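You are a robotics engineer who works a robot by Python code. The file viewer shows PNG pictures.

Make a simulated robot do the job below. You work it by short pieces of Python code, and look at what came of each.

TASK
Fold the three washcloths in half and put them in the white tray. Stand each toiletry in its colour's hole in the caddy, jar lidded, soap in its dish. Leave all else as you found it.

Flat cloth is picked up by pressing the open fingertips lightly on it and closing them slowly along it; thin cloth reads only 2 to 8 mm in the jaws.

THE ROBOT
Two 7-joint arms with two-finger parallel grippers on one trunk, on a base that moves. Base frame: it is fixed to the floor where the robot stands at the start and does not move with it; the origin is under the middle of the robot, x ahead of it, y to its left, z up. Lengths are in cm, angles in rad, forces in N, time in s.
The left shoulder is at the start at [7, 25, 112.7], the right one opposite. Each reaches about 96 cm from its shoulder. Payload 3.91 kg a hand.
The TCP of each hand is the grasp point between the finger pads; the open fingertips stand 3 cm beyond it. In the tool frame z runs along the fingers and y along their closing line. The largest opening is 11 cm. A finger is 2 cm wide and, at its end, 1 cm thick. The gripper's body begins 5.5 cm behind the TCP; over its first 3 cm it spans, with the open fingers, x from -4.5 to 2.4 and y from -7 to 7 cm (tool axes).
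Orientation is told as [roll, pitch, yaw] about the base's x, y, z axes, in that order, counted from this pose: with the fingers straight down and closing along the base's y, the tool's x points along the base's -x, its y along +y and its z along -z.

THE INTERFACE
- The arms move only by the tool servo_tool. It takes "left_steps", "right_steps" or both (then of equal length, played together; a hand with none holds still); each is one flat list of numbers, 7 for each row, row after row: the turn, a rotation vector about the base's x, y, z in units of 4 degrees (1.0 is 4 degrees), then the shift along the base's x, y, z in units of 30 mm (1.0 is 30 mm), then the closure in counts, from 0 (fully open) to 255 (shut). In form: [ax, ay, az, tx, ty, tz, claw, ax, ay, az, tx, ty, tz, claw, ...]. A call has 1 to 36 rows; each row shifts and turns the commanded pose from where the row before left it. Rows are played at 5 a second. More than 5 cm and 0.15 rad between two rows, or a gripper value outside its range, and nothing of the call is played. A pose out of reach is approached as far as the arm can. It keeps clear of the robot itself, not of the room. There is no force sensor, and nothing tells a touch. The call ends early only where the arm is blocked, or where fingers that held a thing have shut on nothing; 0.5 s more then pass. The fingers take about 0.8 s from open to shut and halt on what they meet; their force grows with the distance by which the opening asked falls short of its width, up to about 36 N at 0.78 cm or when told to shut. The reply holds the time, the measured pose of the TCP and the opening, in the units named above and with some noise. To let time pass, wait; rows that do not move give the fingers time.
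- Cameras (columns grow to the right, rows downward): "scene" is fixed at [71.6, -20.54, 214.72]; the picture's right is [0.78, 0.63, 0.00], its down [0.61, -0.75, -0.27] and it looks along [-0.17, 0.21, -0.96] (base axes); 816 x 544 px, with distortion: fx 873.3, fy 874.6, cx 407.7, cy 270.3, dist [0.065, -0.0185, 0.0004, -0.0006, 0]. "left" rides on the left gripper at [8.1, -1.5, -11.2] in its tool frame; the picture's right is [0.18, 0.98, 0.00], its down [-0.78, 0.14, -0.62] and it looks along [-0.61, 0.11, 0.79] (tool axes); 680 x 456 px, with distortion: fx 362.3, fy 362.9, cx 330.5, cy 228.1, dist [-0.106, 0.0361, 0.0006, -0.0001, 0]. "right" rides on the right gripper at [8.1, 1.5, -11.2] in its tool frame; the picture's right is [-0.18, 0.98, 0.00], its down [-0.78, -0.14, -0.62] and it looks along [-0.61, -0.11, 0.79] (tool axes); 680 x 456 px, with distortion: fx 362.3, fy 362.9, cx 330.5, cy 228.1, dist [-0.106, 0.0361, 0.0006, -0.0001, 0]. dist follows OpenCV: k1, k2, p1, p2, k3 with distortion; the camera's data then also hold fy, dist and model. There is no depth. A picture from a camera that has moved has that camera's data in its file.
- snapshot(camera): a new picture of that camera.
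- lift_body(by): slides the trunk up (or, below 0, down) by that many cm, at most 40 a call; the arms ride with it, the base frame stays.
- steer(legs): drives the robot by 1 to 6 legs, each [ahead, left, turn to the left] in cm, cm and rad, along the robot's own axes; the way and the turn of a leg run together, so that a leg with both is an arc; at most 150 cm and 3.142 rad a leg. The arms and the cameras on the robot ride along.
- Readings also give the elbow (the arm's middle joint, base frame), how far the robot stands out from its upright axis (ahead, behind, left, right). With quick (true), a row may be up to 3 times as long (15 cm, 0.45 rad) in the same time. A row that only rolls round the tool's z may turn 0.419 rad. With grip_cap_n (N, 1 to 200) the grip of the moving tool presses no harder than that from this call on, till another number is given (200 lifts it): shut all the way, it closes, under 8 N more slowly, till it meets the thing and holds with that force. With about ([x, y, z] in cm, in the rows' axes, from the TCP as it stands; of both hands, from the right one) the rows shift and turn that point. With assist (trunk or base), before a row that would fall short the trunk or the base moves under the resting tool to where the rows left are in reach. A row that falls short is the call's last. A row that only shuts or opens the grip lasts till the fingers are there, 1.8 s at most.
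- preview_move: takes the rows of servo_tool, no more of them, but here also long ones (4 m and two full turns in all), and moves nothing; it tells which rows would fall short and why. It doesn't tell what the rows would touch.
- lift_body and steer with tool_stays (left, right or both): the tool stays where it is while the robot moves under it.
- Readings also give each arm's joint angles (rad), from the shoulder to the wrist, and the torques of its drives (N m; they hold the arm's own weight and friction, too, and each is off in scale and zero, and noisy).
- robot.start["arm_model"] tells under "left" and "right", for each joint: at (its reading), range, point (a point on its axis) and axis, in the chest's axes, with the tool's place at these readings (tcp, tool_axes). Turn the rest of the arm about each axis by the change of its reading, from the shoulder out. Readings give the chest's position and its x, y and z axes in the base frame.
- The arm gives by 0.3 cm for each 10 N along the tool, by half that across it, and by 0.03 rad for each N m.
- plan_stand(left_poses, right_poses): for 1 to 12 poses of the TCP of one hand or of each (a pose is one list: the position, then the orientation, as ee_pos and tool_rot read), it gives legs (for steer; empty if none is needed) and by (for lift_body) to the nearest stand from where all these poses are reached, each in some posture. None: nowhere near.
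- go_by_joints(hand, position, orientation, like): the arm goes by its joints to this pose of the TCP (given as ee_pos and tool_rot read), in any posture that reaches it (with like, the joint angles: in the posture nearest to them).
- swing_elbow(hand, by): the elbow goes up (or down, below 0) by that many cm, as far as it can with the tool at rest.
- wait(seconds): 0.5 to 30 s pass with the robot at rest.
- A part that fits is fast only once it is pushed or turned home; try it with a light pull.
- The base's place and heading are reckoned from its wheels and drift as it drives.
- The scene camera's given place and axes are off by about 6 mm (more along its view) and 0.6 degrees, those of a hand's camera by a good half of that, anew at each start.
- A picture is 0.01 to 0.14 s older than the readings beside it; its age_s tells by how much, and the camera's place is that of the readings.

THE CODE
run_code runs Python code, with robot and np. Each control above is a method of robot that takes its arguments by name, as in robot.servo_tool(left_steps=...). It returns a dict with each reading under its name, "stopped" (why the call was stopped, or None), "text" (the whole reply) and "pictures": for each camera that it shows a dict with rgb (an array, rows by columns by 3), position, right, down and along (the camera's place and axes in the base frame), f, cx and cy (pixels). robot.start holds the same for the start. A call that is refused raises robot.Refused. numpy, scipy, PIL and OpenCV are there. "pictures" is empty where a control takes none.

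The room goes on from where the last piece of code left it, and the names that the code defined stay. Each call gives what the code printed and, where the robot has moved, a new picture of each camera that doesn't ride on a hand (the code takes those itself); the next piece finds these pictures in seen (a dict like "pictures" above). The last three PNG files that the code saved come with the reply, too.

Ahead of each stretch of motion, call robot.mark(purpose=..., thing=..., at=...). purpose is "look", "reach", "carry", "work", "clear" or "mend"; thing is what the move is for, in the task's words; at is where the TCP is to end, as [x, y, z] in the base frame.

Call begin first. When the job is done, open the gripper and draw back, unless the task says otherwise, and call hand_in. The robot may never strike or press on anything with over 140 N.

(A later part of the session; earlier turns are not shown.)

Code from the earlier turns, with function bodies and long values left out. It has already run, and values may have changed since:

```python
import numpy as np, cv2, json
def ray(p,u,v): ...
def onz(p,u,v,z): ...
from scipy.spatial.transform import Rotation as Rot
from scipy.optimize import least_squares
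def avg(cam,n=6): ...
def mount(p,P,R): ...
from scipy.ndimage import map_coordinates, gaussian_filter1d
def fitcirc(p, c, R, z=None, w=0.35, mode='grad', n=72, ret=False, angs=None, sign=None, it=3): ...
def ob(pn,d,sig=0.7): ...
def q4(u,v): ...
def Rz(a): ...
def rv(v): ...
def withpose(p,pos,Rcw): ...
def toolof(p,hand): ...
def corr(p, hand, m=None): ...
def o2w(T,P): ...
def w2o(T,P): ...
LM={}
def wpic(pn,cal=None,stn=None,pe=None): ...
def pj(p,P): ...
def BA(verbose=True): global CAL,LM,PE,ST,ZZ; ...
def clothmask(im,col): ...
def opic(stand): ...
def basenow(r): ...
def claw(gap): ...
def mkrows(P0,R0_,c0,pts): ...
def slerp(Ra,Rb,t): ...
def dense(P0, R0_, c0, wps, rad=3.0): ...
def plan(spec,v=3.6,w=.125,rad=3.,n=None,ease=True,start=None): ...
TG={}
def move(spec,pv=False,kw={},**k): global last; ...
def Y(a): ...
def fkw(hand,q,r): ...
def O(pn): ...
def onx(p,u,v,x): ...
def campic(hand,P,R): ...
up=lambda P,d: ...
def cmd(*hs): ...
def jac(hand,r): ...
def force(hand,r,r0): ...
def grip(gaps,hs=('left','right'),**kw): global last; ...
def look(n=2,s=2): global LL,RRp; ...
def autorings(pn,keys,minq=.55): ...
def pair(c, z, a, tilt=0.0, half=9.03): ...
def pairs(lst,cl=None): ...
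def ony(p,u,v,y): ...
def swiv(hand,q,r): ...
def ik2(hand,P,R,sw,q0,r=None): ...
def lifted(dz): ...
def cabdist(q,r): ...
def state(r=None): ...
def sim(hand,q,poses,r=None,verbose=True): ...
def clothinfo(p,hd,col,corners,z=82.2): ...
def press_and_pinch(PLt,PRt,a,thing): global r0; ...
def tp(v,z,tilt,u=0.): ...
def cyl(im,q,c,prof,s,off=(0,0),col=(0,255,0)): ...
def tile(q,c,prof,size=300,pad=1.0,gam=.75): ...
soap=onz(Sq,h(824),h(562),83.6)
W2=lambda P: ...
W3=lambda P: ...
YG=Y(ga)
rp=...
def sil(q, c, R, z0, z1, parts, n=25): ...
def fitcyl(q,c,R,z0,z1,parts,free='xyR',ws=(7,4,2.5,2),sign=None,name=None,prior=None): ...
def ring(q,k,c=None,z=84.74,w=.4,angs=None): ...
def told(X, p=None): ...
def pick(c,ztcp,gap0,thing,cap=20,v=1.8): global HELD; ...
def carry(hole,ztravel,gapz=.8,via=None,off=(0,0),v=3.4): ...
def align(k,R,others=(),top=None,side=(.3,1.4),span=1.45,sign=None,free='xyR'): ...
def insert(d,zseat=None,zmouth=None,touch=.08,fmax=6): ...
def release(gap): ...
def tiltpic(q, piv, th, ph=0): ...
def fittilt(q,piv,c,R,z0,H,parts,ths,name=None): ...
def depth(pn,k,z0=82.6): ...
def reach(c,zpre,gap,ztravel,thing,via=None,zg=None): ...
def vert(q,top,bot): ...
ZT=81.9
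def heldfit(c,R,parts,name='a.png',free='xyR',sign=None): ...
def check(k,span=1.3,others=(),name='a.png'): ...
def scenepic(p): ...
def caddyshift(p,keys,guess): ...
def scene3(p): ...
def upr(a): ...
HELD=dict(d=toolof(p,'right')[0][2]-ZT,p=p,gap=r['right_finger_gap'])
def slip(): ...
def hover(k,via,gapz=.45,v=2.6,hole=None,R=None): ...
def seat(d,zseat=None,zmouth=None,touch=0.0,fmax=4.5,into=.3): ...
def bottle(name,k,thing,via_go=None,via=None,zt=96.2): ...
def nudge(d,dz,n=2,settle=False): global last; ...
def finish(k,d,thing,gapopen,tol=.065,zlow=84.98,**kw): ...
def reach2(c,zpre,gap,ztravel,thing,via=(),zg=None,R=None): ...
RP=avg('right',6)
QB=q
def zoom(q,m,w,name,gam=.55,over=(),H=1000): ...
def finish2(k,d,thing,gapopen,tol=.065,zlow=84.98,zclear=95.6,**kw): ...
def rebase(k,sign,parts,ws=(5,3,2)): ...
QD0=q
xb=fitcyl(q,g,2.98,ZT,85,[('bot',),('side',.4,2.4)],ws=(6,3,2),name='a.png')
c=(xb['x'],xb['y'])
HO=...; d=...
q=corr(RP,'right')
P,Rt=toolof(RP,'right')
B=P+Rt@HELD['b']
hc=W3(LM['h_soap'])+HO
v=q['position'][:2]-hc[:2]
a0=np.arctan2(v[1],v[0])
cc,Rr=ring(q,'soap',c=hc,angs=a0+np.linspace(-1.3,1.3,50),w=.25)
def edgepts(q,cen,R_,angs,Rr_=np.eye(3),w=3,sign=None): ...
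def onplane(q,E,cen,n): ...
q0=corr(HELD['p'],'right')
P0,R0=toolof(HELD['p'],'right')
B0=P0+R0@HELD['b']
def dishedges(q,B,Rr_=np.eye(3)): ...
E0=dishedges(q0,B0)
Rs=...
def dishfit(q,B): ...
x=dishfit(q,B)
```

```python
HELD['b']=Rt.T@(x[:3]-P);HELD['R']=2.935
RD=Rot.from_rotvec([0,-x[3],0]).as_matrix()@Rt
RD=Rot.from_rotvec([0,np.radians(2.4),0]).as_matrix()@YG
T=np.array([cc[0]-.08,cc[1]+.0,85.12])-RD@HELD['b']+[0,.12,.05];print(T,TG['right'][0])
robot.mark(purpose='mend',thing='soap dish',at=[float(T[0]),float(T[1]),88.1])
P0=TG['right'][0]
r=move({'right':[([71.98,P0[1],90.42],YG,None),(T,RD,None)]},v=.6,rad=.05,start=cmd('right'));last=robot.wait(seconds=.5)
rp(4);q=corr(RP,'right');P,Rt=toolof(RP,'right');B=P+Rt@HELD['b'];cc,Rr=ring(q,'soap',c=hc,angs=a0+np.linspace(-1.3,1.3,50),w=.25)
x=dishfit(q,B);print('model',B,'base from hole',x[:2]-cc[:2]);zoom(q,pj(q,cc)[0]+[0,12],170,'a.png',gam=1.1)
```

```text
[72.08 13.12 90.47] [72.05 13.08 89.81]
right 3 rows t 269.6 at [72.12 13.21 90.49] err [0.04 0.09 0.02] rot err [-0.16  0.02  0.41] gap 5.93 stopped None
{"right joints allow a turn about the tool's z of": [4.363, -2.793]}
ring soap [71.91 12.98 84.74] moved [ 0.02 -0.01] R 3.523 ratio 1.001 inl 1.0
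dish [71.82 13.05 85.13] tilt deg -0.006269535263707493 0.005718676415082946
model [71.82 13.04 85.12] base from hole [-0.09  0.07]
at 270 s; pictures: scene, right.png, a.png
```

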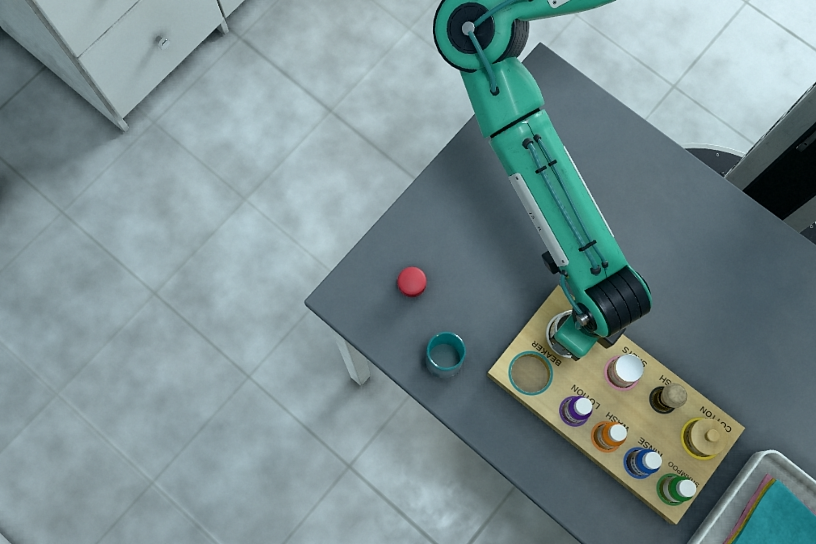

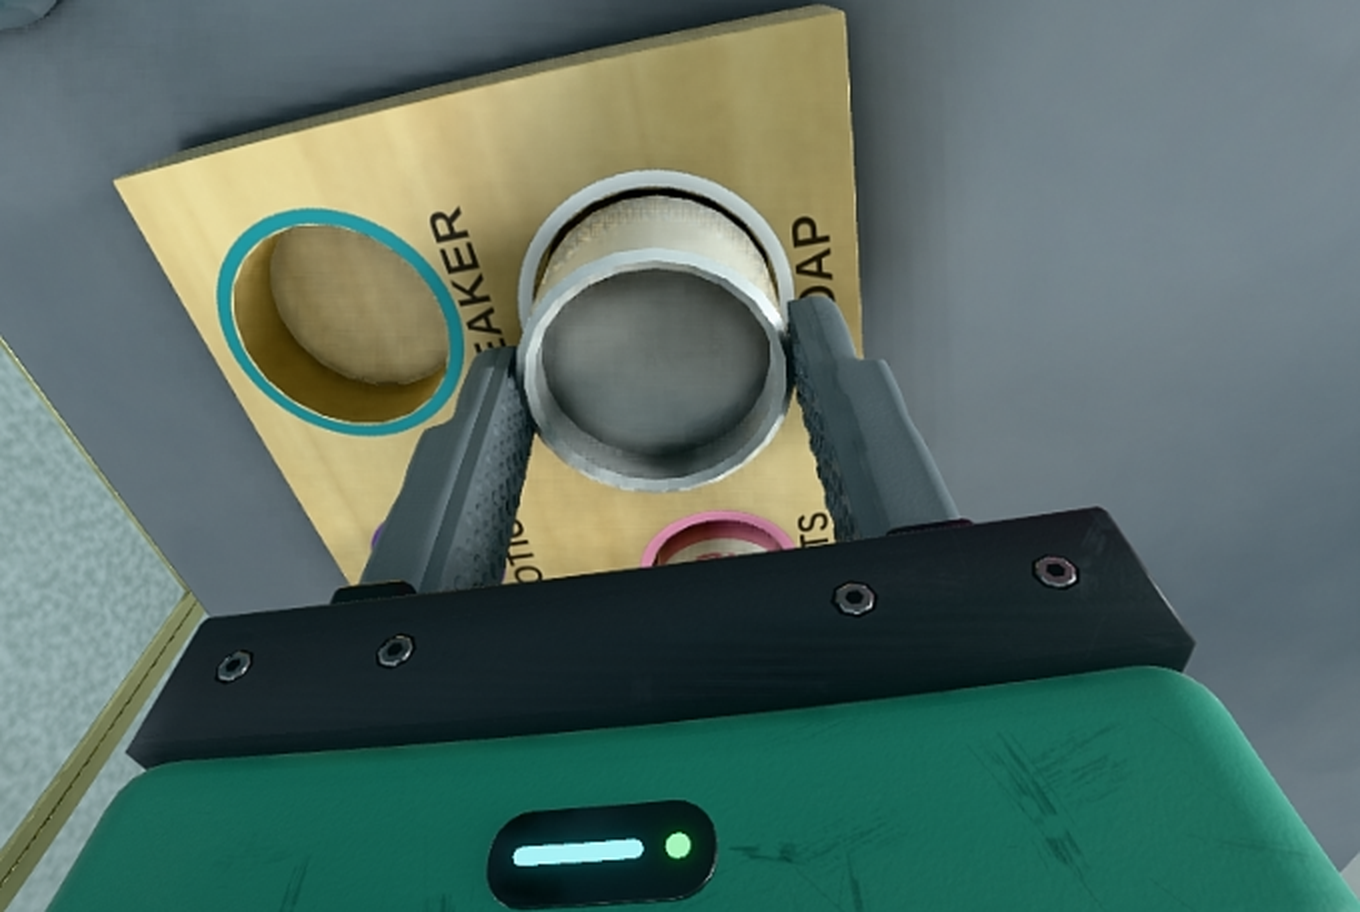

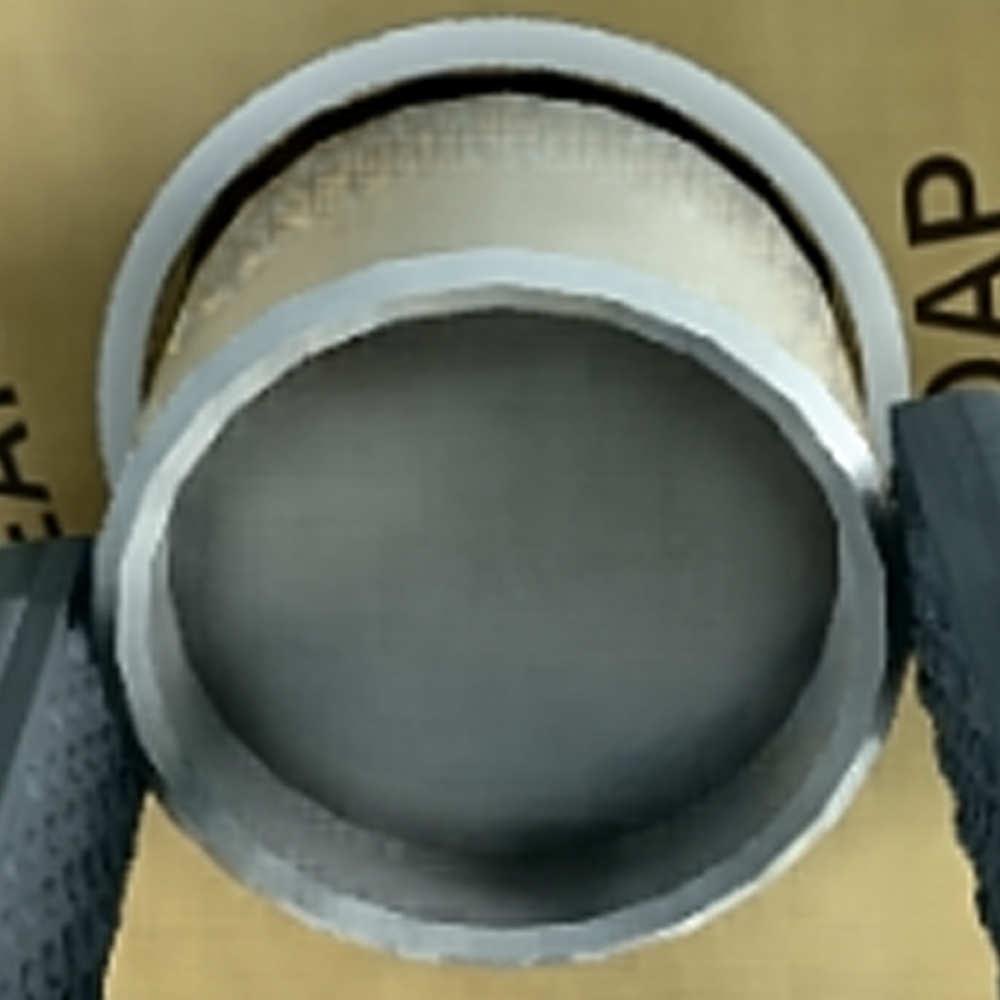

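```python
HELD['zb']=x[2];robot.mark(purpose='carry',thing='soap dish',at=[72.08,13.07,88.25])
ok=seat([0.0,-.05],zseat=82.92,zmouth=84.9,into=.3)
if ok:
    P=TG['right'][0];robot.mark(purpose='clear',thing='soap dish',at=[float(P[0]),float(P[1]),92]);release(7.3)
rp(3);print(ok);q=corr(RP,'right');zoom(q,pj(q,cc)[0]+[0,6],190,'a.png',gam=1.1)
```

```text
nudge t 270.8 at [72.09, 13.09, 89.91] err [ 0.01  0.02 -0.03] gap 5.93 None
mouth force [-0.16  0.69  0.57] held back -0.05
right 4 rows t 271.9 at [72.04 13.13 88.3 ] err [-0.04  0.06  0.04] rot err [0.07 0.01 0.29] gap 5.93 stopped None
{"right joints allow a turn about the tool's z of": [4.363, -2.967]}
seat force [-1.1   0.59  1.02] held back 0.02
right t 272.5 at [72.03, 13.14, 88.22] gap 7.34 stopped None
True
at 273 s; pictures: scene, right.png, a.png
```

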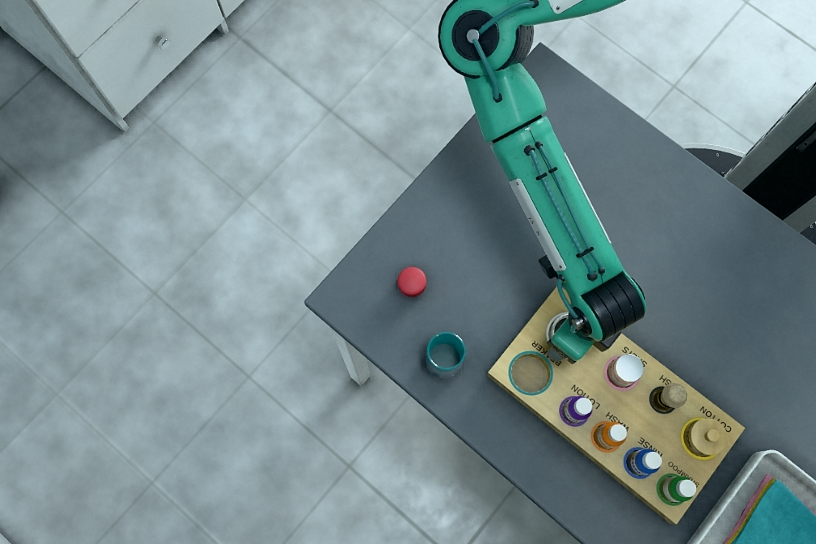

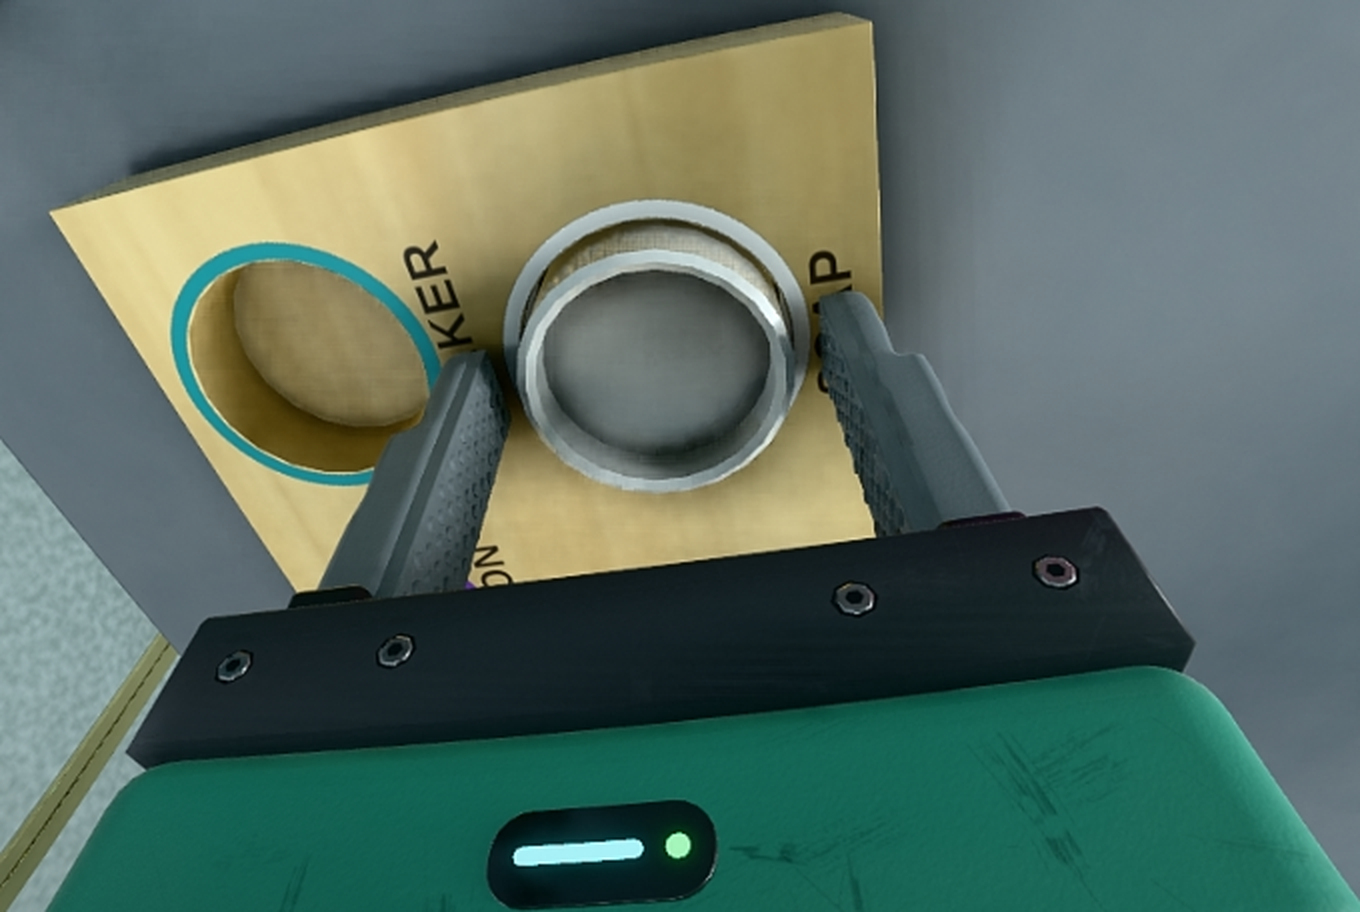

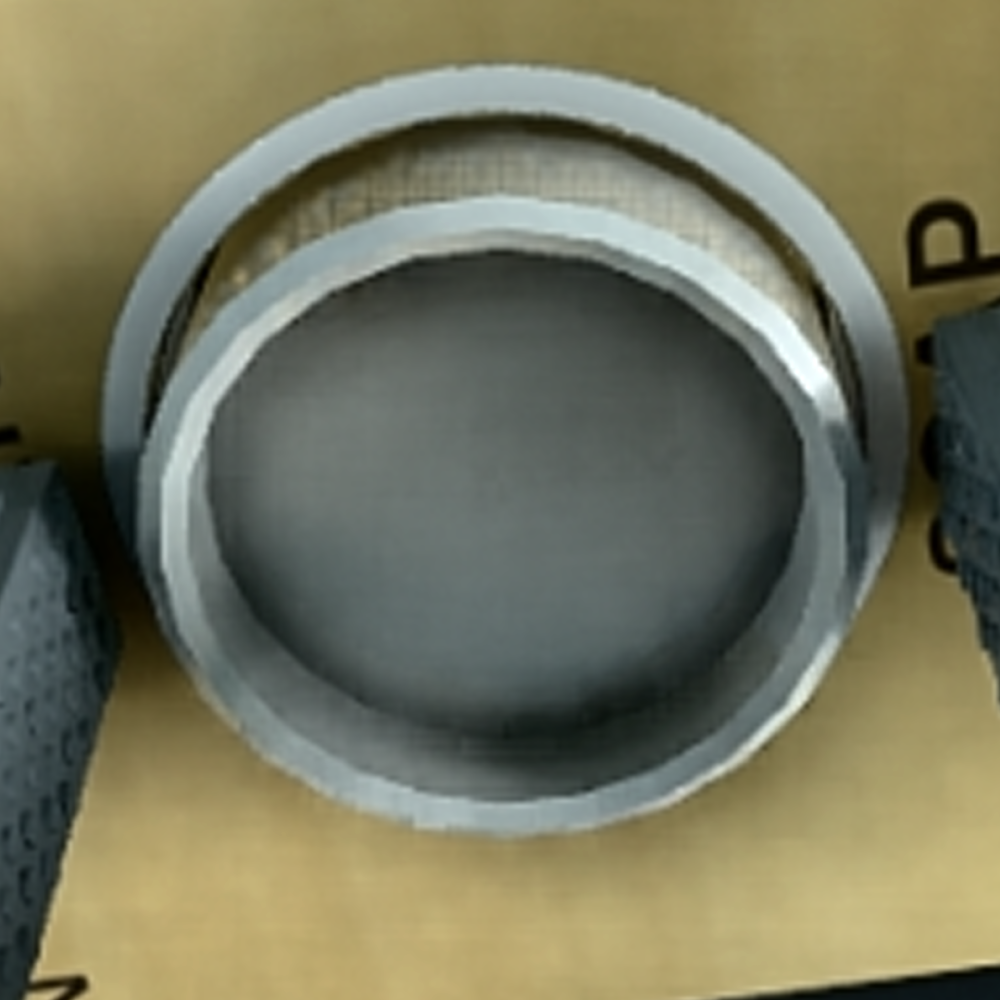

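```python
QD2=q;P,Rt=toolof(RP,'right');B=P+Rt@HELD['b'];cc,Rr=ring(q,'soap',c=hc,angs=a0+np.linspace(-1.3,1.3,50),w=.25);x=dishfit(q,B);DISH=x[:3].copy();DOFF=x[:2]-cc[:2];print(DOFF)
m=pj(q,cc)[0]+[0,6]
for nm,yy in (('floor far',735),('inner far',787),('outer far',832),('inner near',250)):
    u,v_=m+(np.array([505,yy])-500)*.19;print(nm,[ (z,round(float(np.linalg.norm(onz(q,u,v_,z)[:2]-x[:2])),2)) for z in (84.6,84.9,85.2,85.5,86.1,86.4)])
gs=W3(np.array([soap[0],soap[1],ZT]));print(gs)
r=reach2(gs,89.0,6.2,92.0,"soap",via=[[60,11.5,93.2],[50,7,91]],zg=85.7)
q=corr(RP,'right');QS=q;zoom(q,pj(q,gs+[0,0,1])[0],140,'a.png',gam=.8)
```

```text
ring soap [71.9  13.   84.74] moved [0.02 0.01] R 3.524 ratio 1.0014 inl 1.0
dish [71.83 13.03 82.8 ] tilt deg -0.04989954833516458 0.010966914244149528
[-0.07  0.02]
floor far [(84.6, 3.04), (84.9, 2.83), (85.2, 2.61), (85.5, 2.39), (86.1, 1.96), (86.4, 1.75)]
inner far [(84.6, 3.67), (84.9, 3.44), (85.2, 3.22), (85.5, 2.99), (86.1, 2.53), (86.4, 2.3)]
outer far [(84.6, 4.24), (84.9, 4.0), (85.2, 3.76), (85.5, 3.52), (86.1, 3.04), (86.4, 2.8)]
inner near [(84.6, 1.87), (84.9, 1.99), (85.2, 2.11), (85.5, 2.22), (86.1, 2.46), (86.4, 2.57)]
[47.53  5.84 81.9 ]
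9 rows every row is in reach
right 9 rows t 274.8 at [47.52  6.   88.98] err [-0.01  0.03 -0.09] rot err [ 0.39 -0.14 -0.11] gap 6.1 stopped None
{"right joints allow a turn about the tool's z of": [4.014, -2.094]}
at 275 s; pictures: scene, right.png, a.png
```

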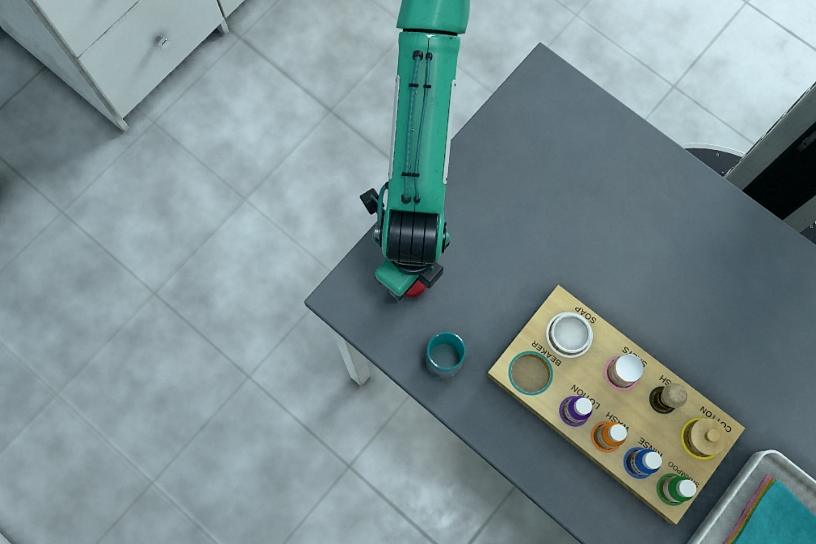

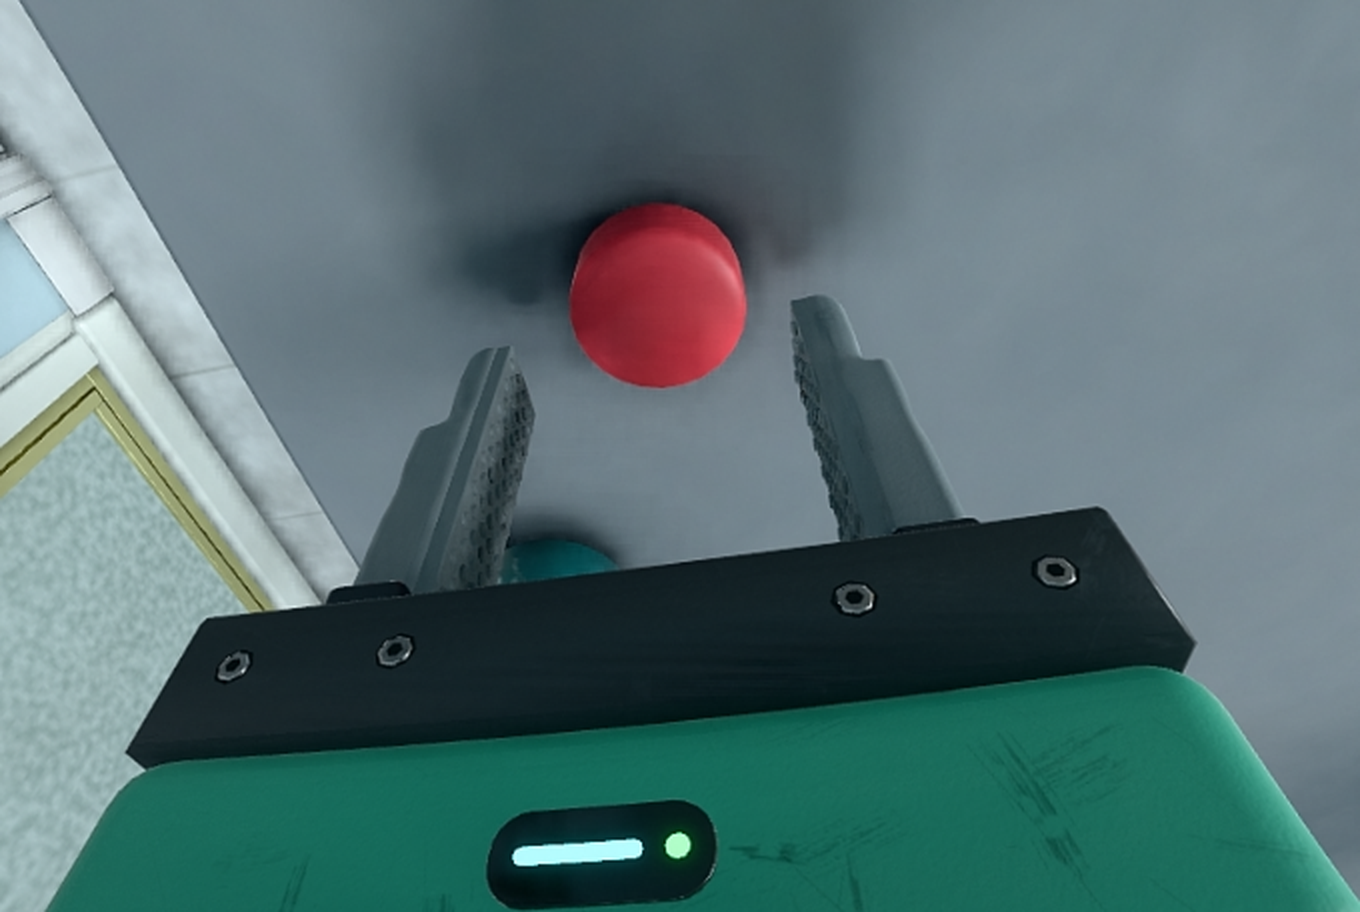

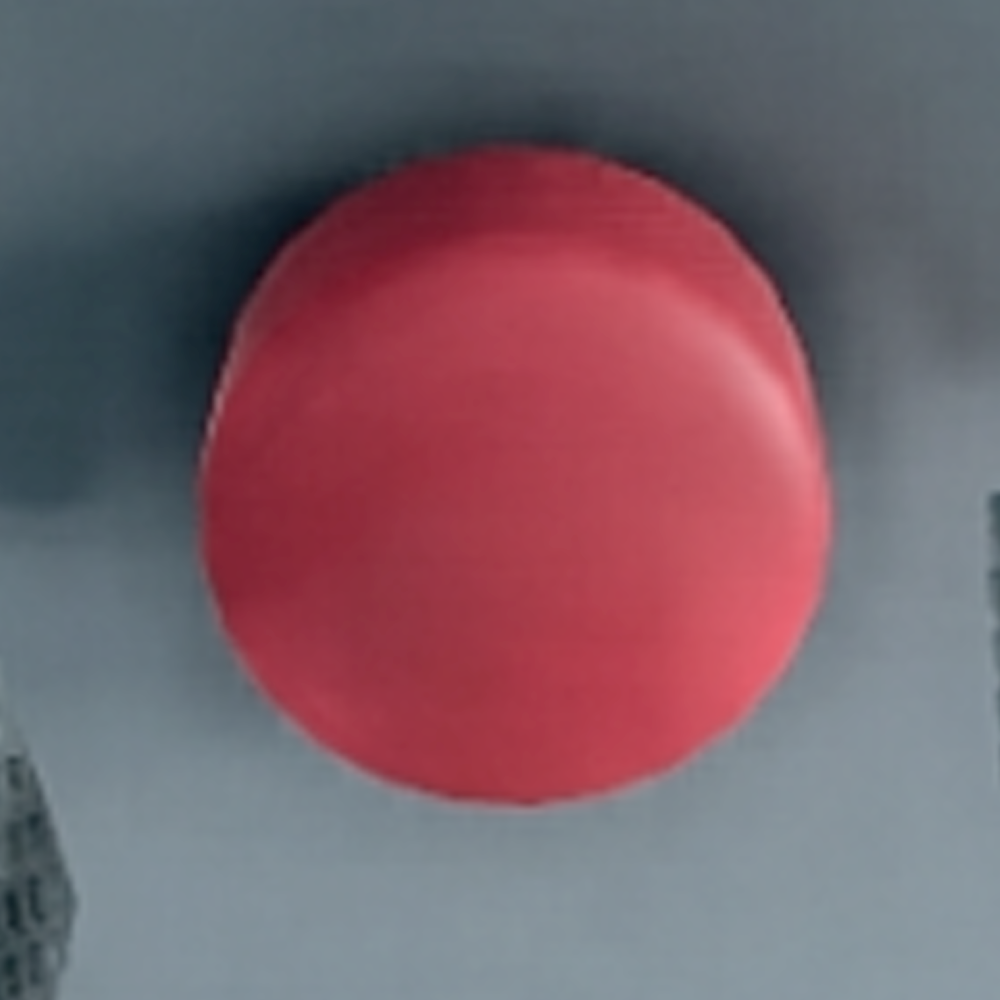

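```python
xs=fitcyl(q,gs,2.25,82.1,83.7,[('bot',),('side',.2,1.4),('far',.95)],free='xyRt',ws=(6,3,2),sign=[0,-1,0],name='a.png')
for nm,qq in (('dishview',QD0),('brushview',QB)):
    fitcyl(qq,gs,2.25,82.1,83.7,[('bot',.9),('side',.2,1.2),('far',.8)],free='xyRt',ws=(7,4,2),sign=[0,-1,0],name=nm[0]+'2.png')
```

```text
fit {'x': 47.413, 'y': 5.965, 'R': 2.213, 'b': 82.1, 't': 83.701} inliers 74 / 74 rms 0.1
fit {'x': 47.547, 'y': 6.132, 'R': 2.195, 'b': 82.1, 't': 83.853} inliers 74 / 74 rms 0.18
fit {'x': 47.413, 'y': 5.789, 'R': 2.202, 'b': 82.1, 't': 83.826} inliers 58 / 74 rms 0.14
at 275 s; pictures: a.png, d2.png, b2.png
```

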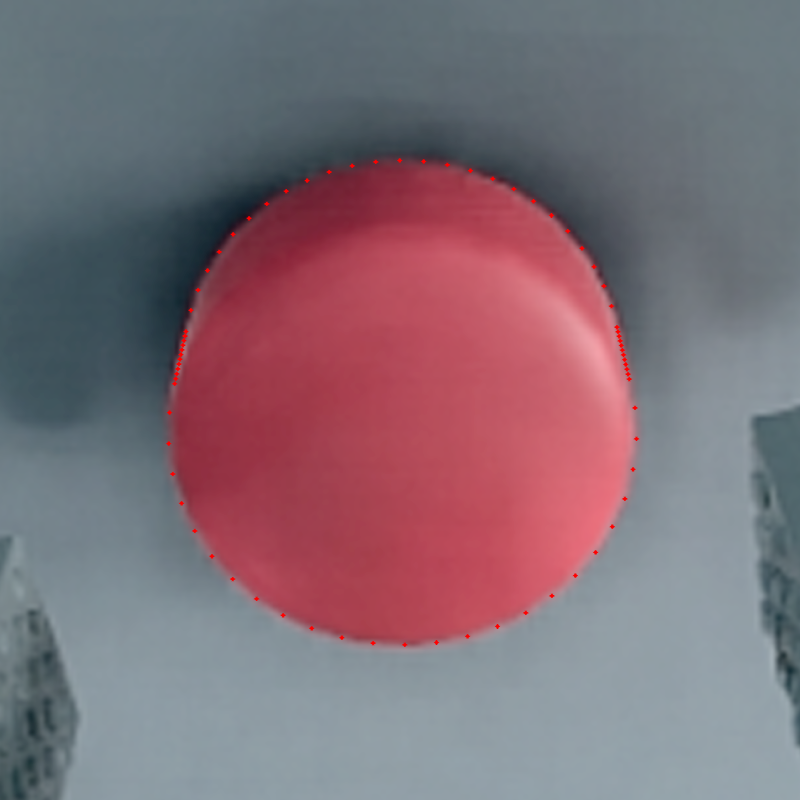

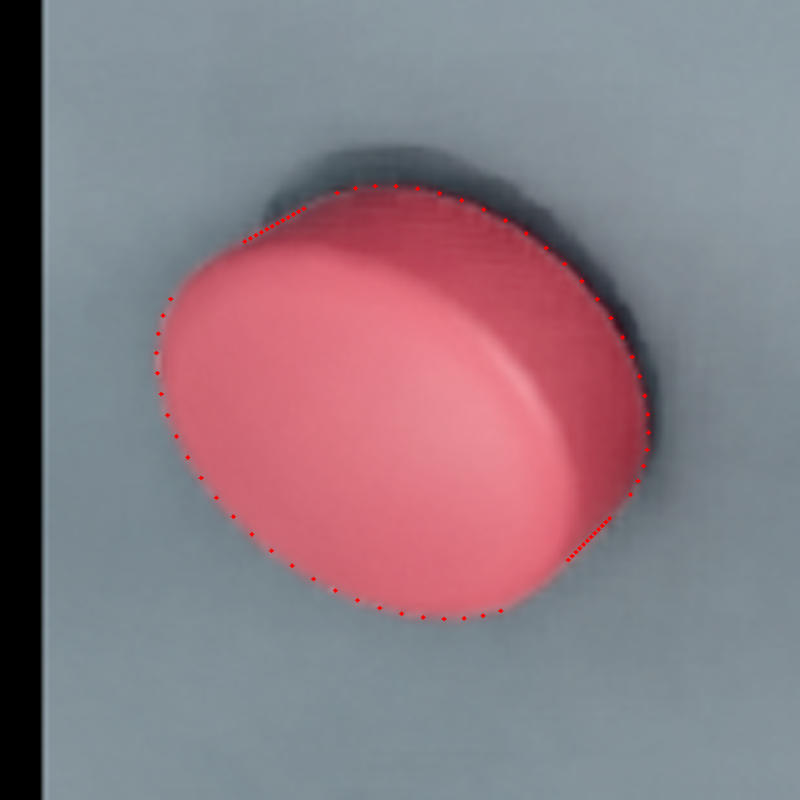

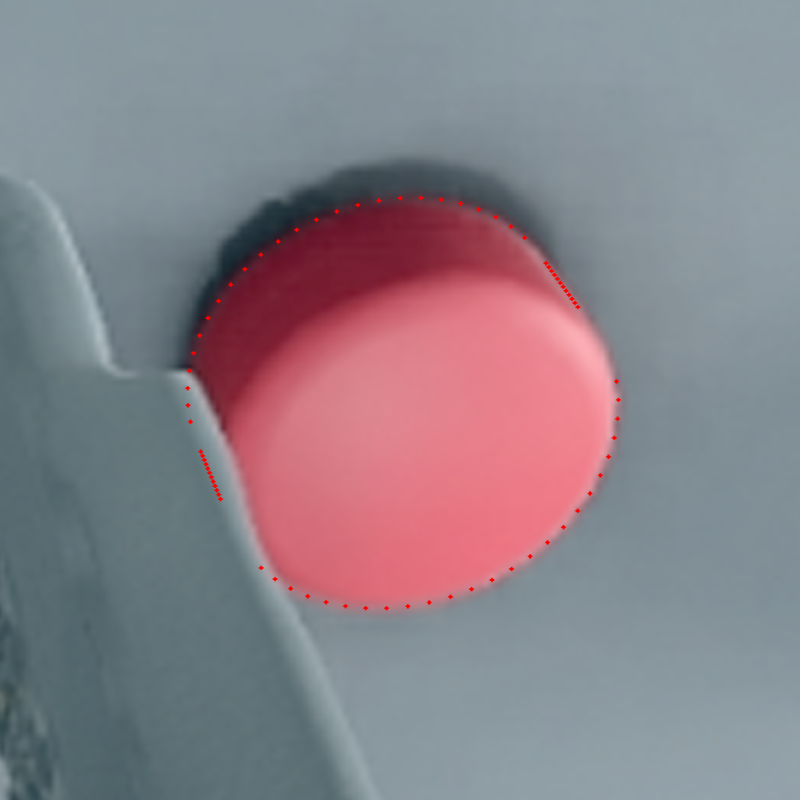

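```python
r=pick((47.53,5.93),85.65,6.2,'soap',cap=200,v=1.8)
q=corr(RP,'right');P,Rt=toolof(RP,'right')
y=fitcyl(q,(47.53,5.93),2.23,81.85,83.5,[('bot',.9),('far',.6)],free='xyt',ws=(6,3,2),sign=[0,-1,0],name='b.png')
HELD['b']=Rt.T@(np.array([y['x'],y['y'],81.75])-P);HELD['R']=2.23;print(HELD['b'])
if 4.2<HELD['gap']<4.6 and np.linalg.norm(HELD['b'][:2])<.3:
    hole=np.array([DISH[0]+.1,DISH[1]-.02,86.3]);robot.mark(purpose='carry',thing='soap',at=[float(hole[0]),float(hole[1]),89.5])
    P0=TG['right'][0];r=hover('soap',[[P0[0],P0[1]+.3,90.5],[60,11,93.8]],gapz=.5,v=2.6,hole=hole)
    q=corr(RP,'right');zoom(q,(328,165),190,'a.png',gam=.9)
```

```text
right 4 rows t 275.9 at [47.47  6.04 85.73] err [-0.06 -0.02  0.01] rot err [-0.29  0.02  0.4 ] gap 6.1 stopped None
{"right joints allow a turn about the tool's z of": [5.061, -2.094]}
right t 277.0 at [47.49, 6.06, 85.74] gap 4.21 stopped None
held 3.770866351502491 tcp [47.5   5.95 85.67]
fit {'x': 47.542, 'y': 5.913, 'R': 2.23, 'b': 81.85, 't': 83.54} inliers 49 / 50 rms 0.16
[-0.04 -0.03  3.92]
15 rows every row is in reach
right 15 rows t 280.3 at [71.89 13.17 90.87] err [-0.    0.    0.08] rot err [0.  0.  0.4] gap 4.21 stopped None
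{"right joints allow a turn about the tool's z of": [4.363, -2.793]}
at 280 s; pictures: scene, b.png, right.png, a.png
```

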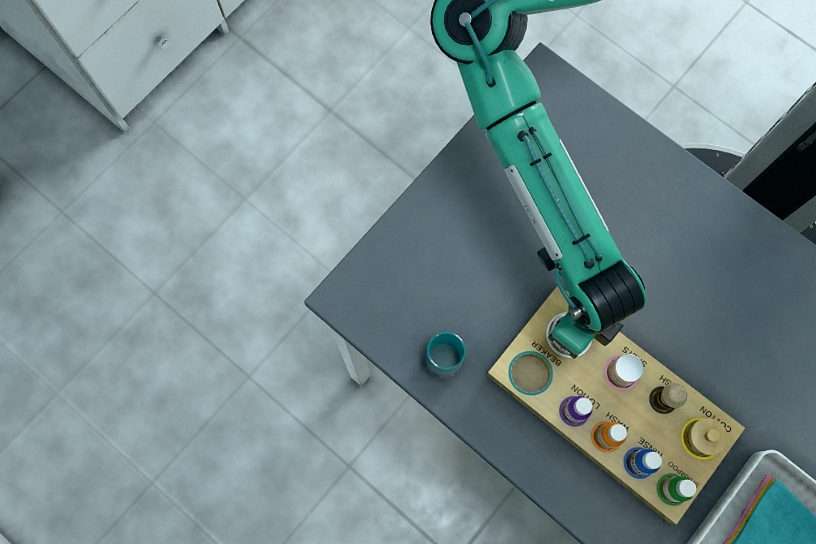

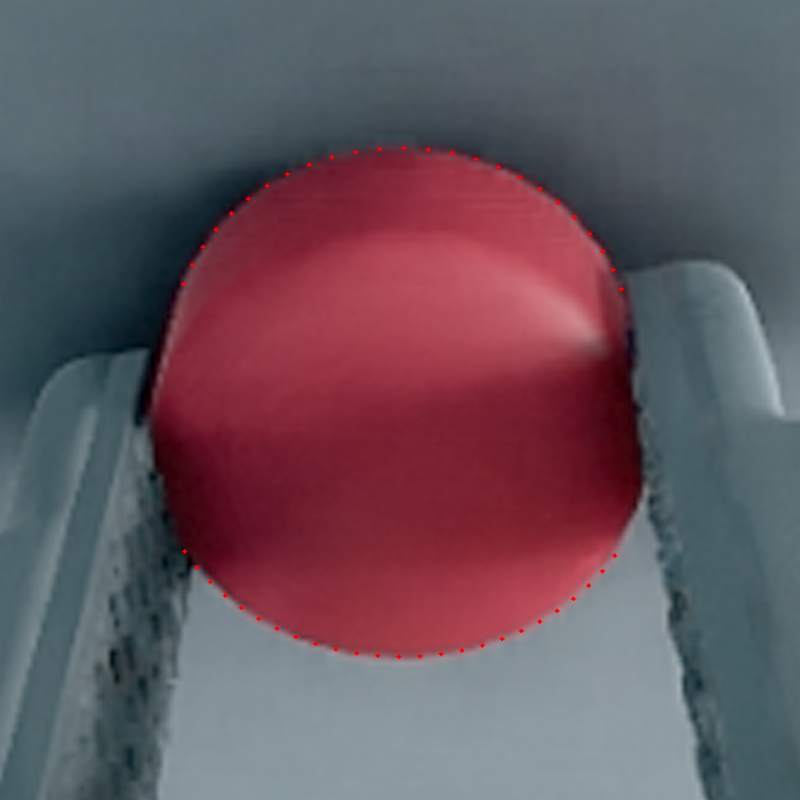

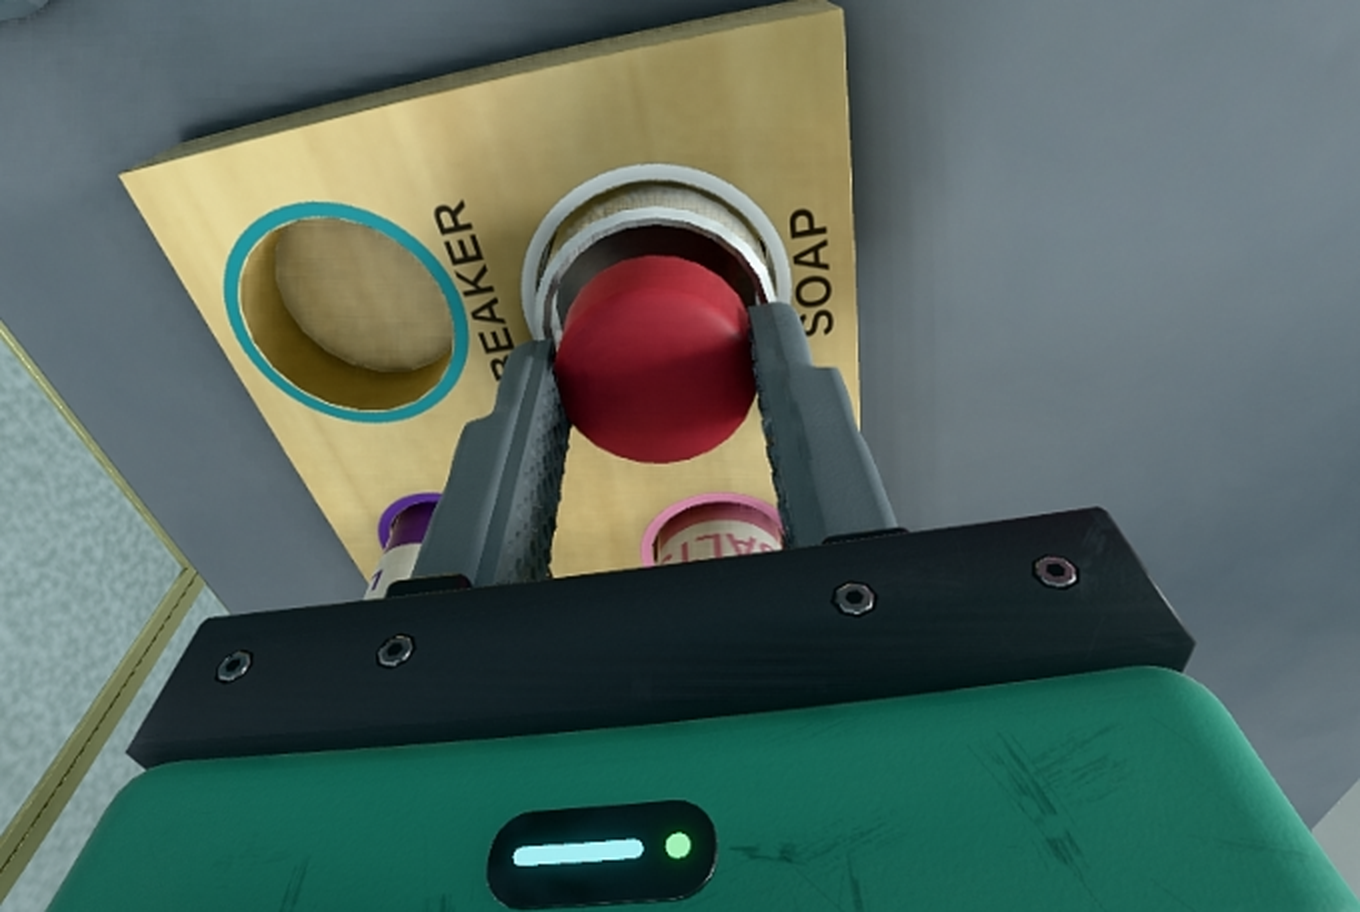

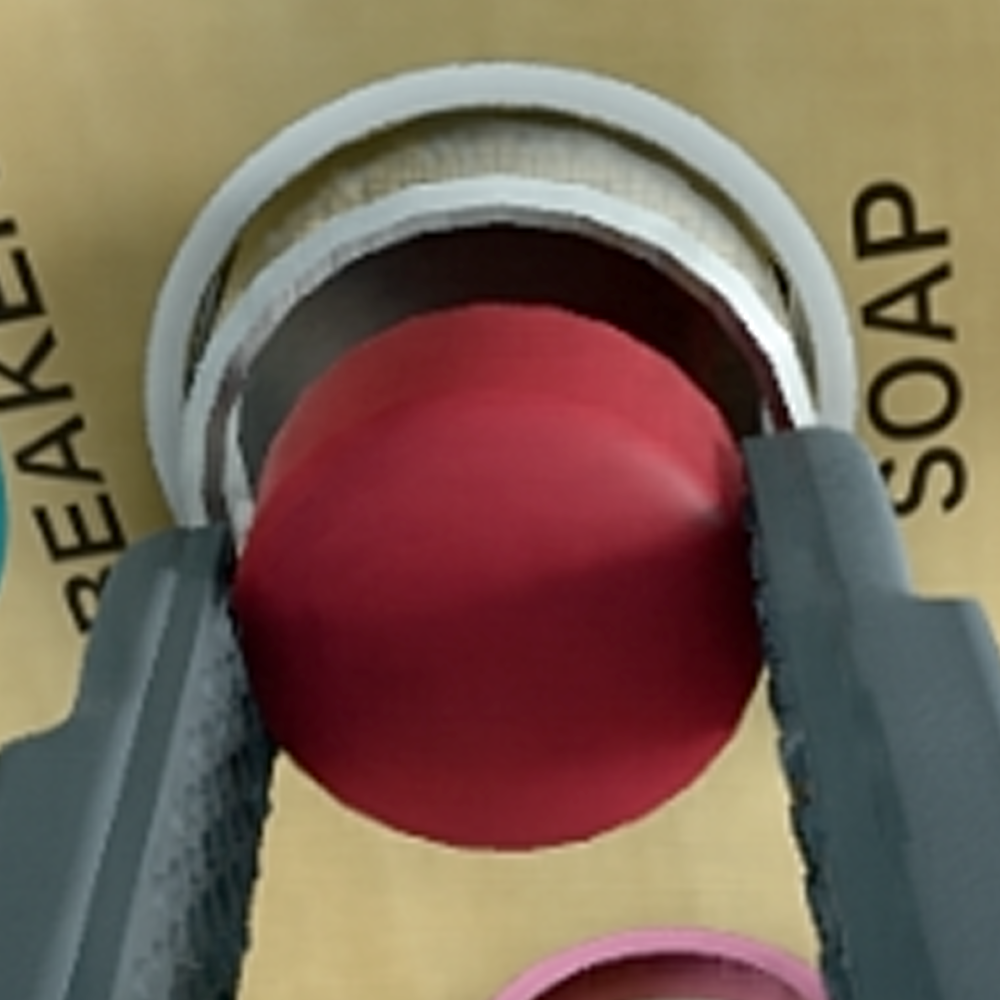

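```python
P,Rt=toolof(RP,'right');B=P+Rt@HELD['b']
y=fitcyl(q,B,2.23,B[2]+.1,B[2]+1.8,[('bot',.9),('far',.6)],free='xy',ws=(4,2),sign=[0,-1,0]);print('slip',np.array([y['x'],y['y']])-B[:2])
cc,Rr=ring(q,'soap',c=hc,angs=a0+np.linspace(-1.3,1.3,50),w=.25)
ci,Ri,s_=fitcirc(q,[cc[0],cc[1],86.15],2.5,w=.2,sign=[1,0,0],angs=a0+np.linspace(-1.2,1.2,40));print('inner',ci,Ri,s_)
tgt=cc[:2]+DOFF+[.08,-.02];d=tgt-B[:2];print('soap',B,'target',tgt,'d',d)
if np.linalg.norm(d)<.25:
    r0=last;e0=last['right_ee_pos'][2]-TG['right'][0][2]
    r=nudge(d,89.55-P[2],n=3);f=force('right',r,r0);e=r['right_ee_pos'][2]-TG['right'][0][2]-e0;print('force',f,'held back',round(e,2))
    if f[2]<4.5 and e<.15:
        P=TG['right'][0];robot.mark(purpose='clear',thing='soap',at=[float(P[0]),float(P[1]),93]);release(5.6)
    rp(3);q=corr(RP,'right');zoom(q,(328,175),190,'a.png',gam=.9)
```

```text
fit {'x': 71.907, 'y': 13.074, 'R': 2.23, 'b': 86.994, 't': 88.694} inliers 34 / 50 rms 0.53
slip [-0.01  0.05]
ring soap [71.87 13.03 84.74] moved [-0.02  0.03] R 3.499 ratio 0.9943 inl 1.0
inner [71.95 13.13 86.15] 2.660080458831124 0.85
soap [71.91 13.02 86.89] target [71.87 13.03] d [-0.04  0.  ]
nudge t 281.3 at [71.86, 13.2, 89.62] err [0.01 0.03 0.09] gap 4.21 None
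force [0.18 1.1  1.62] held back 0.02
right t 281.9 at [71.87, 13.23, 89.62] gap 5.61 stopped None
at 282 s; pictures: scene, right.png, a.png
```

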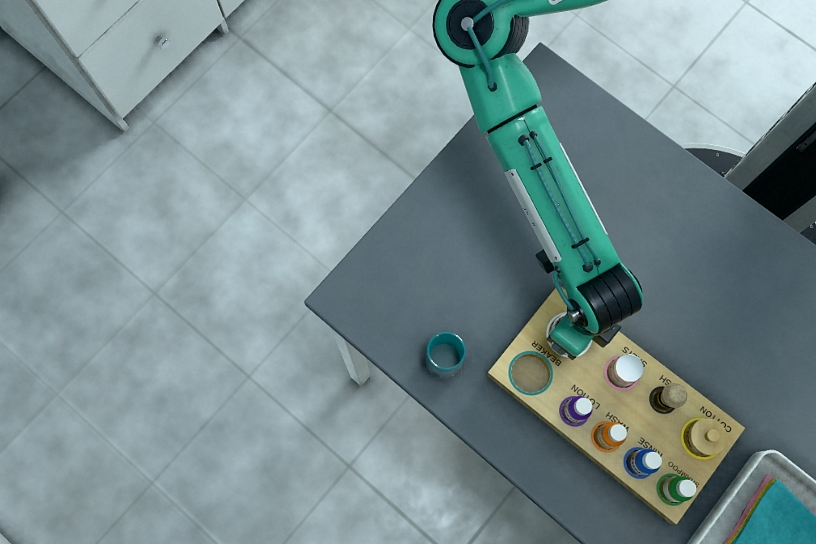

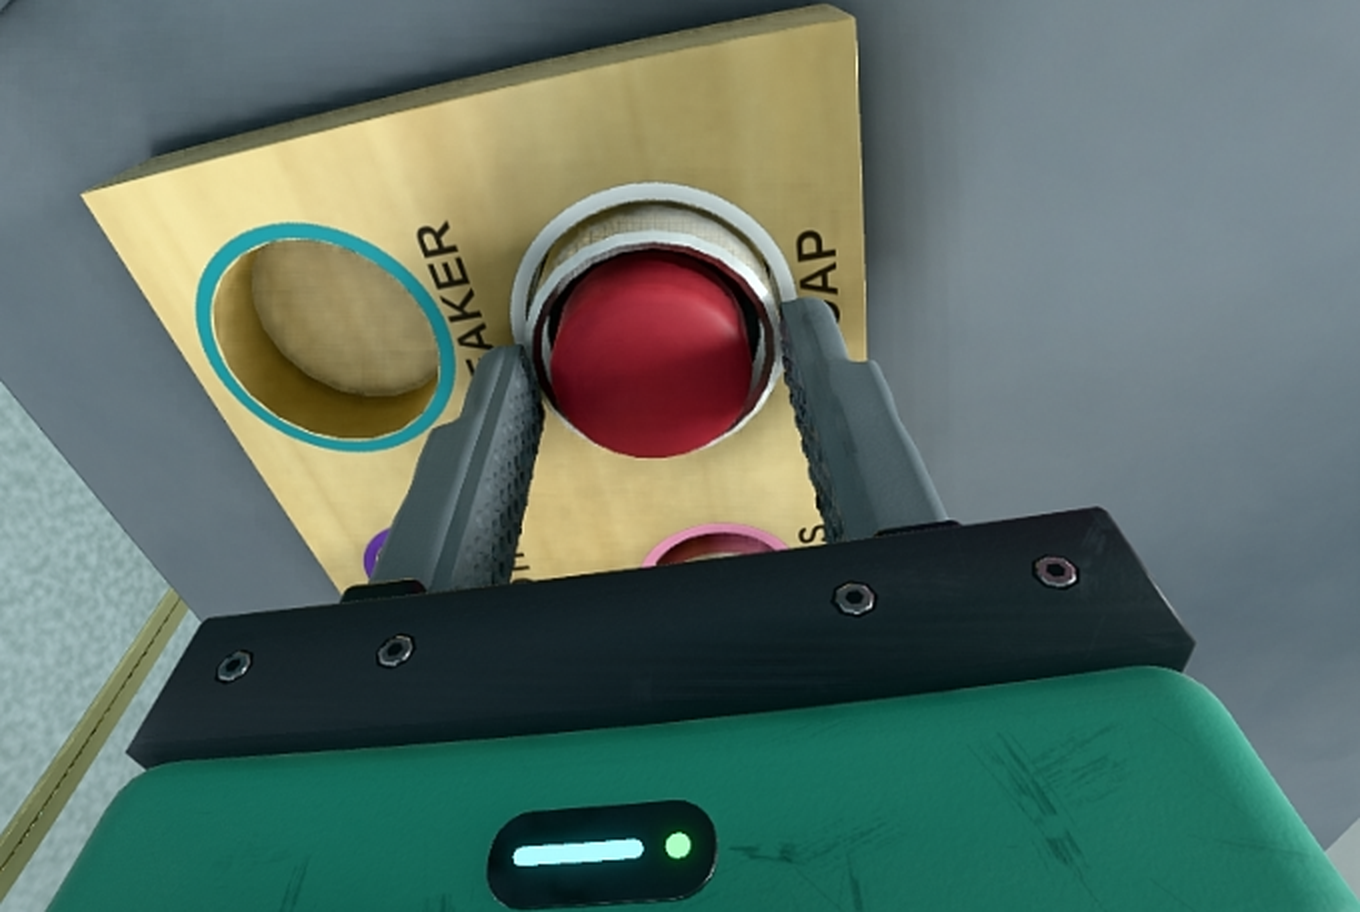

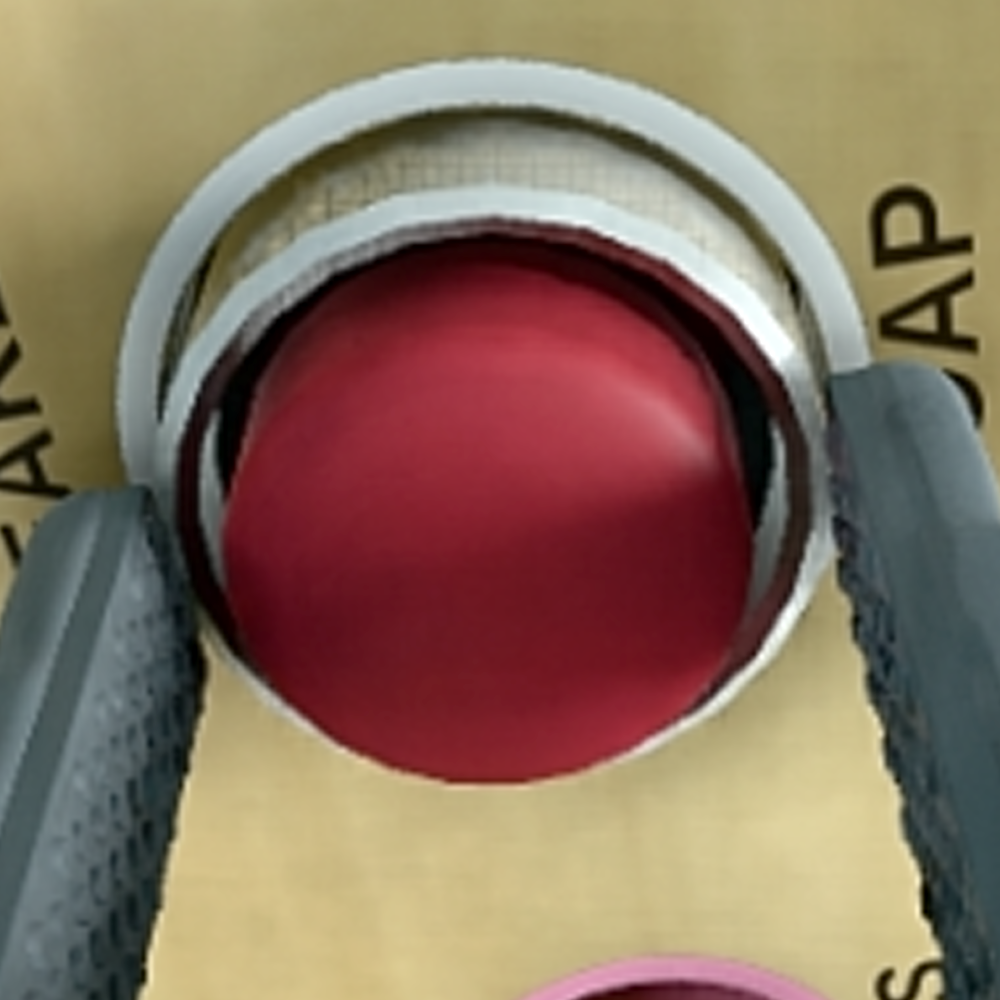

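```python
g=W3(LM['beaker'])
r=reach2(g,94.0,7.2,94.6,"teal beaker",via=[[61,1.5,95]],zg=89.5)
q=corr(RP,'right');QK0=q
xb=fitcyl(q,g,2.78,81.68,89.1,[('bot',),('side',.4,6),('far',.7)],free='xyRt',ws=(7,4,2),name='a.png')
S=scene3(avg('scene',3));uv=pj(S,W3(LM['h_soap']))[0];zoom(S,uv,70,'c.png',gam=1)
```

```text
8 rows every row is in reach
right 8 rows t 284.0 at [58.56 -0.8  94.11] err [-0.07  0.04  0.04] rot err [-0.09  0.29  0.17] gap 7.13 stopped None
{"right joints allow a turn about the tool's z of": [4.712, -2.094]}
fit {'x': 58.576, 'y': -1.001, 'R': 2.805, 'b': 81.68, 't': 89.435} inliers 60 / 74 rms 0.18
at 284 s; pictures: scene, right.png, a.png, c.png
```

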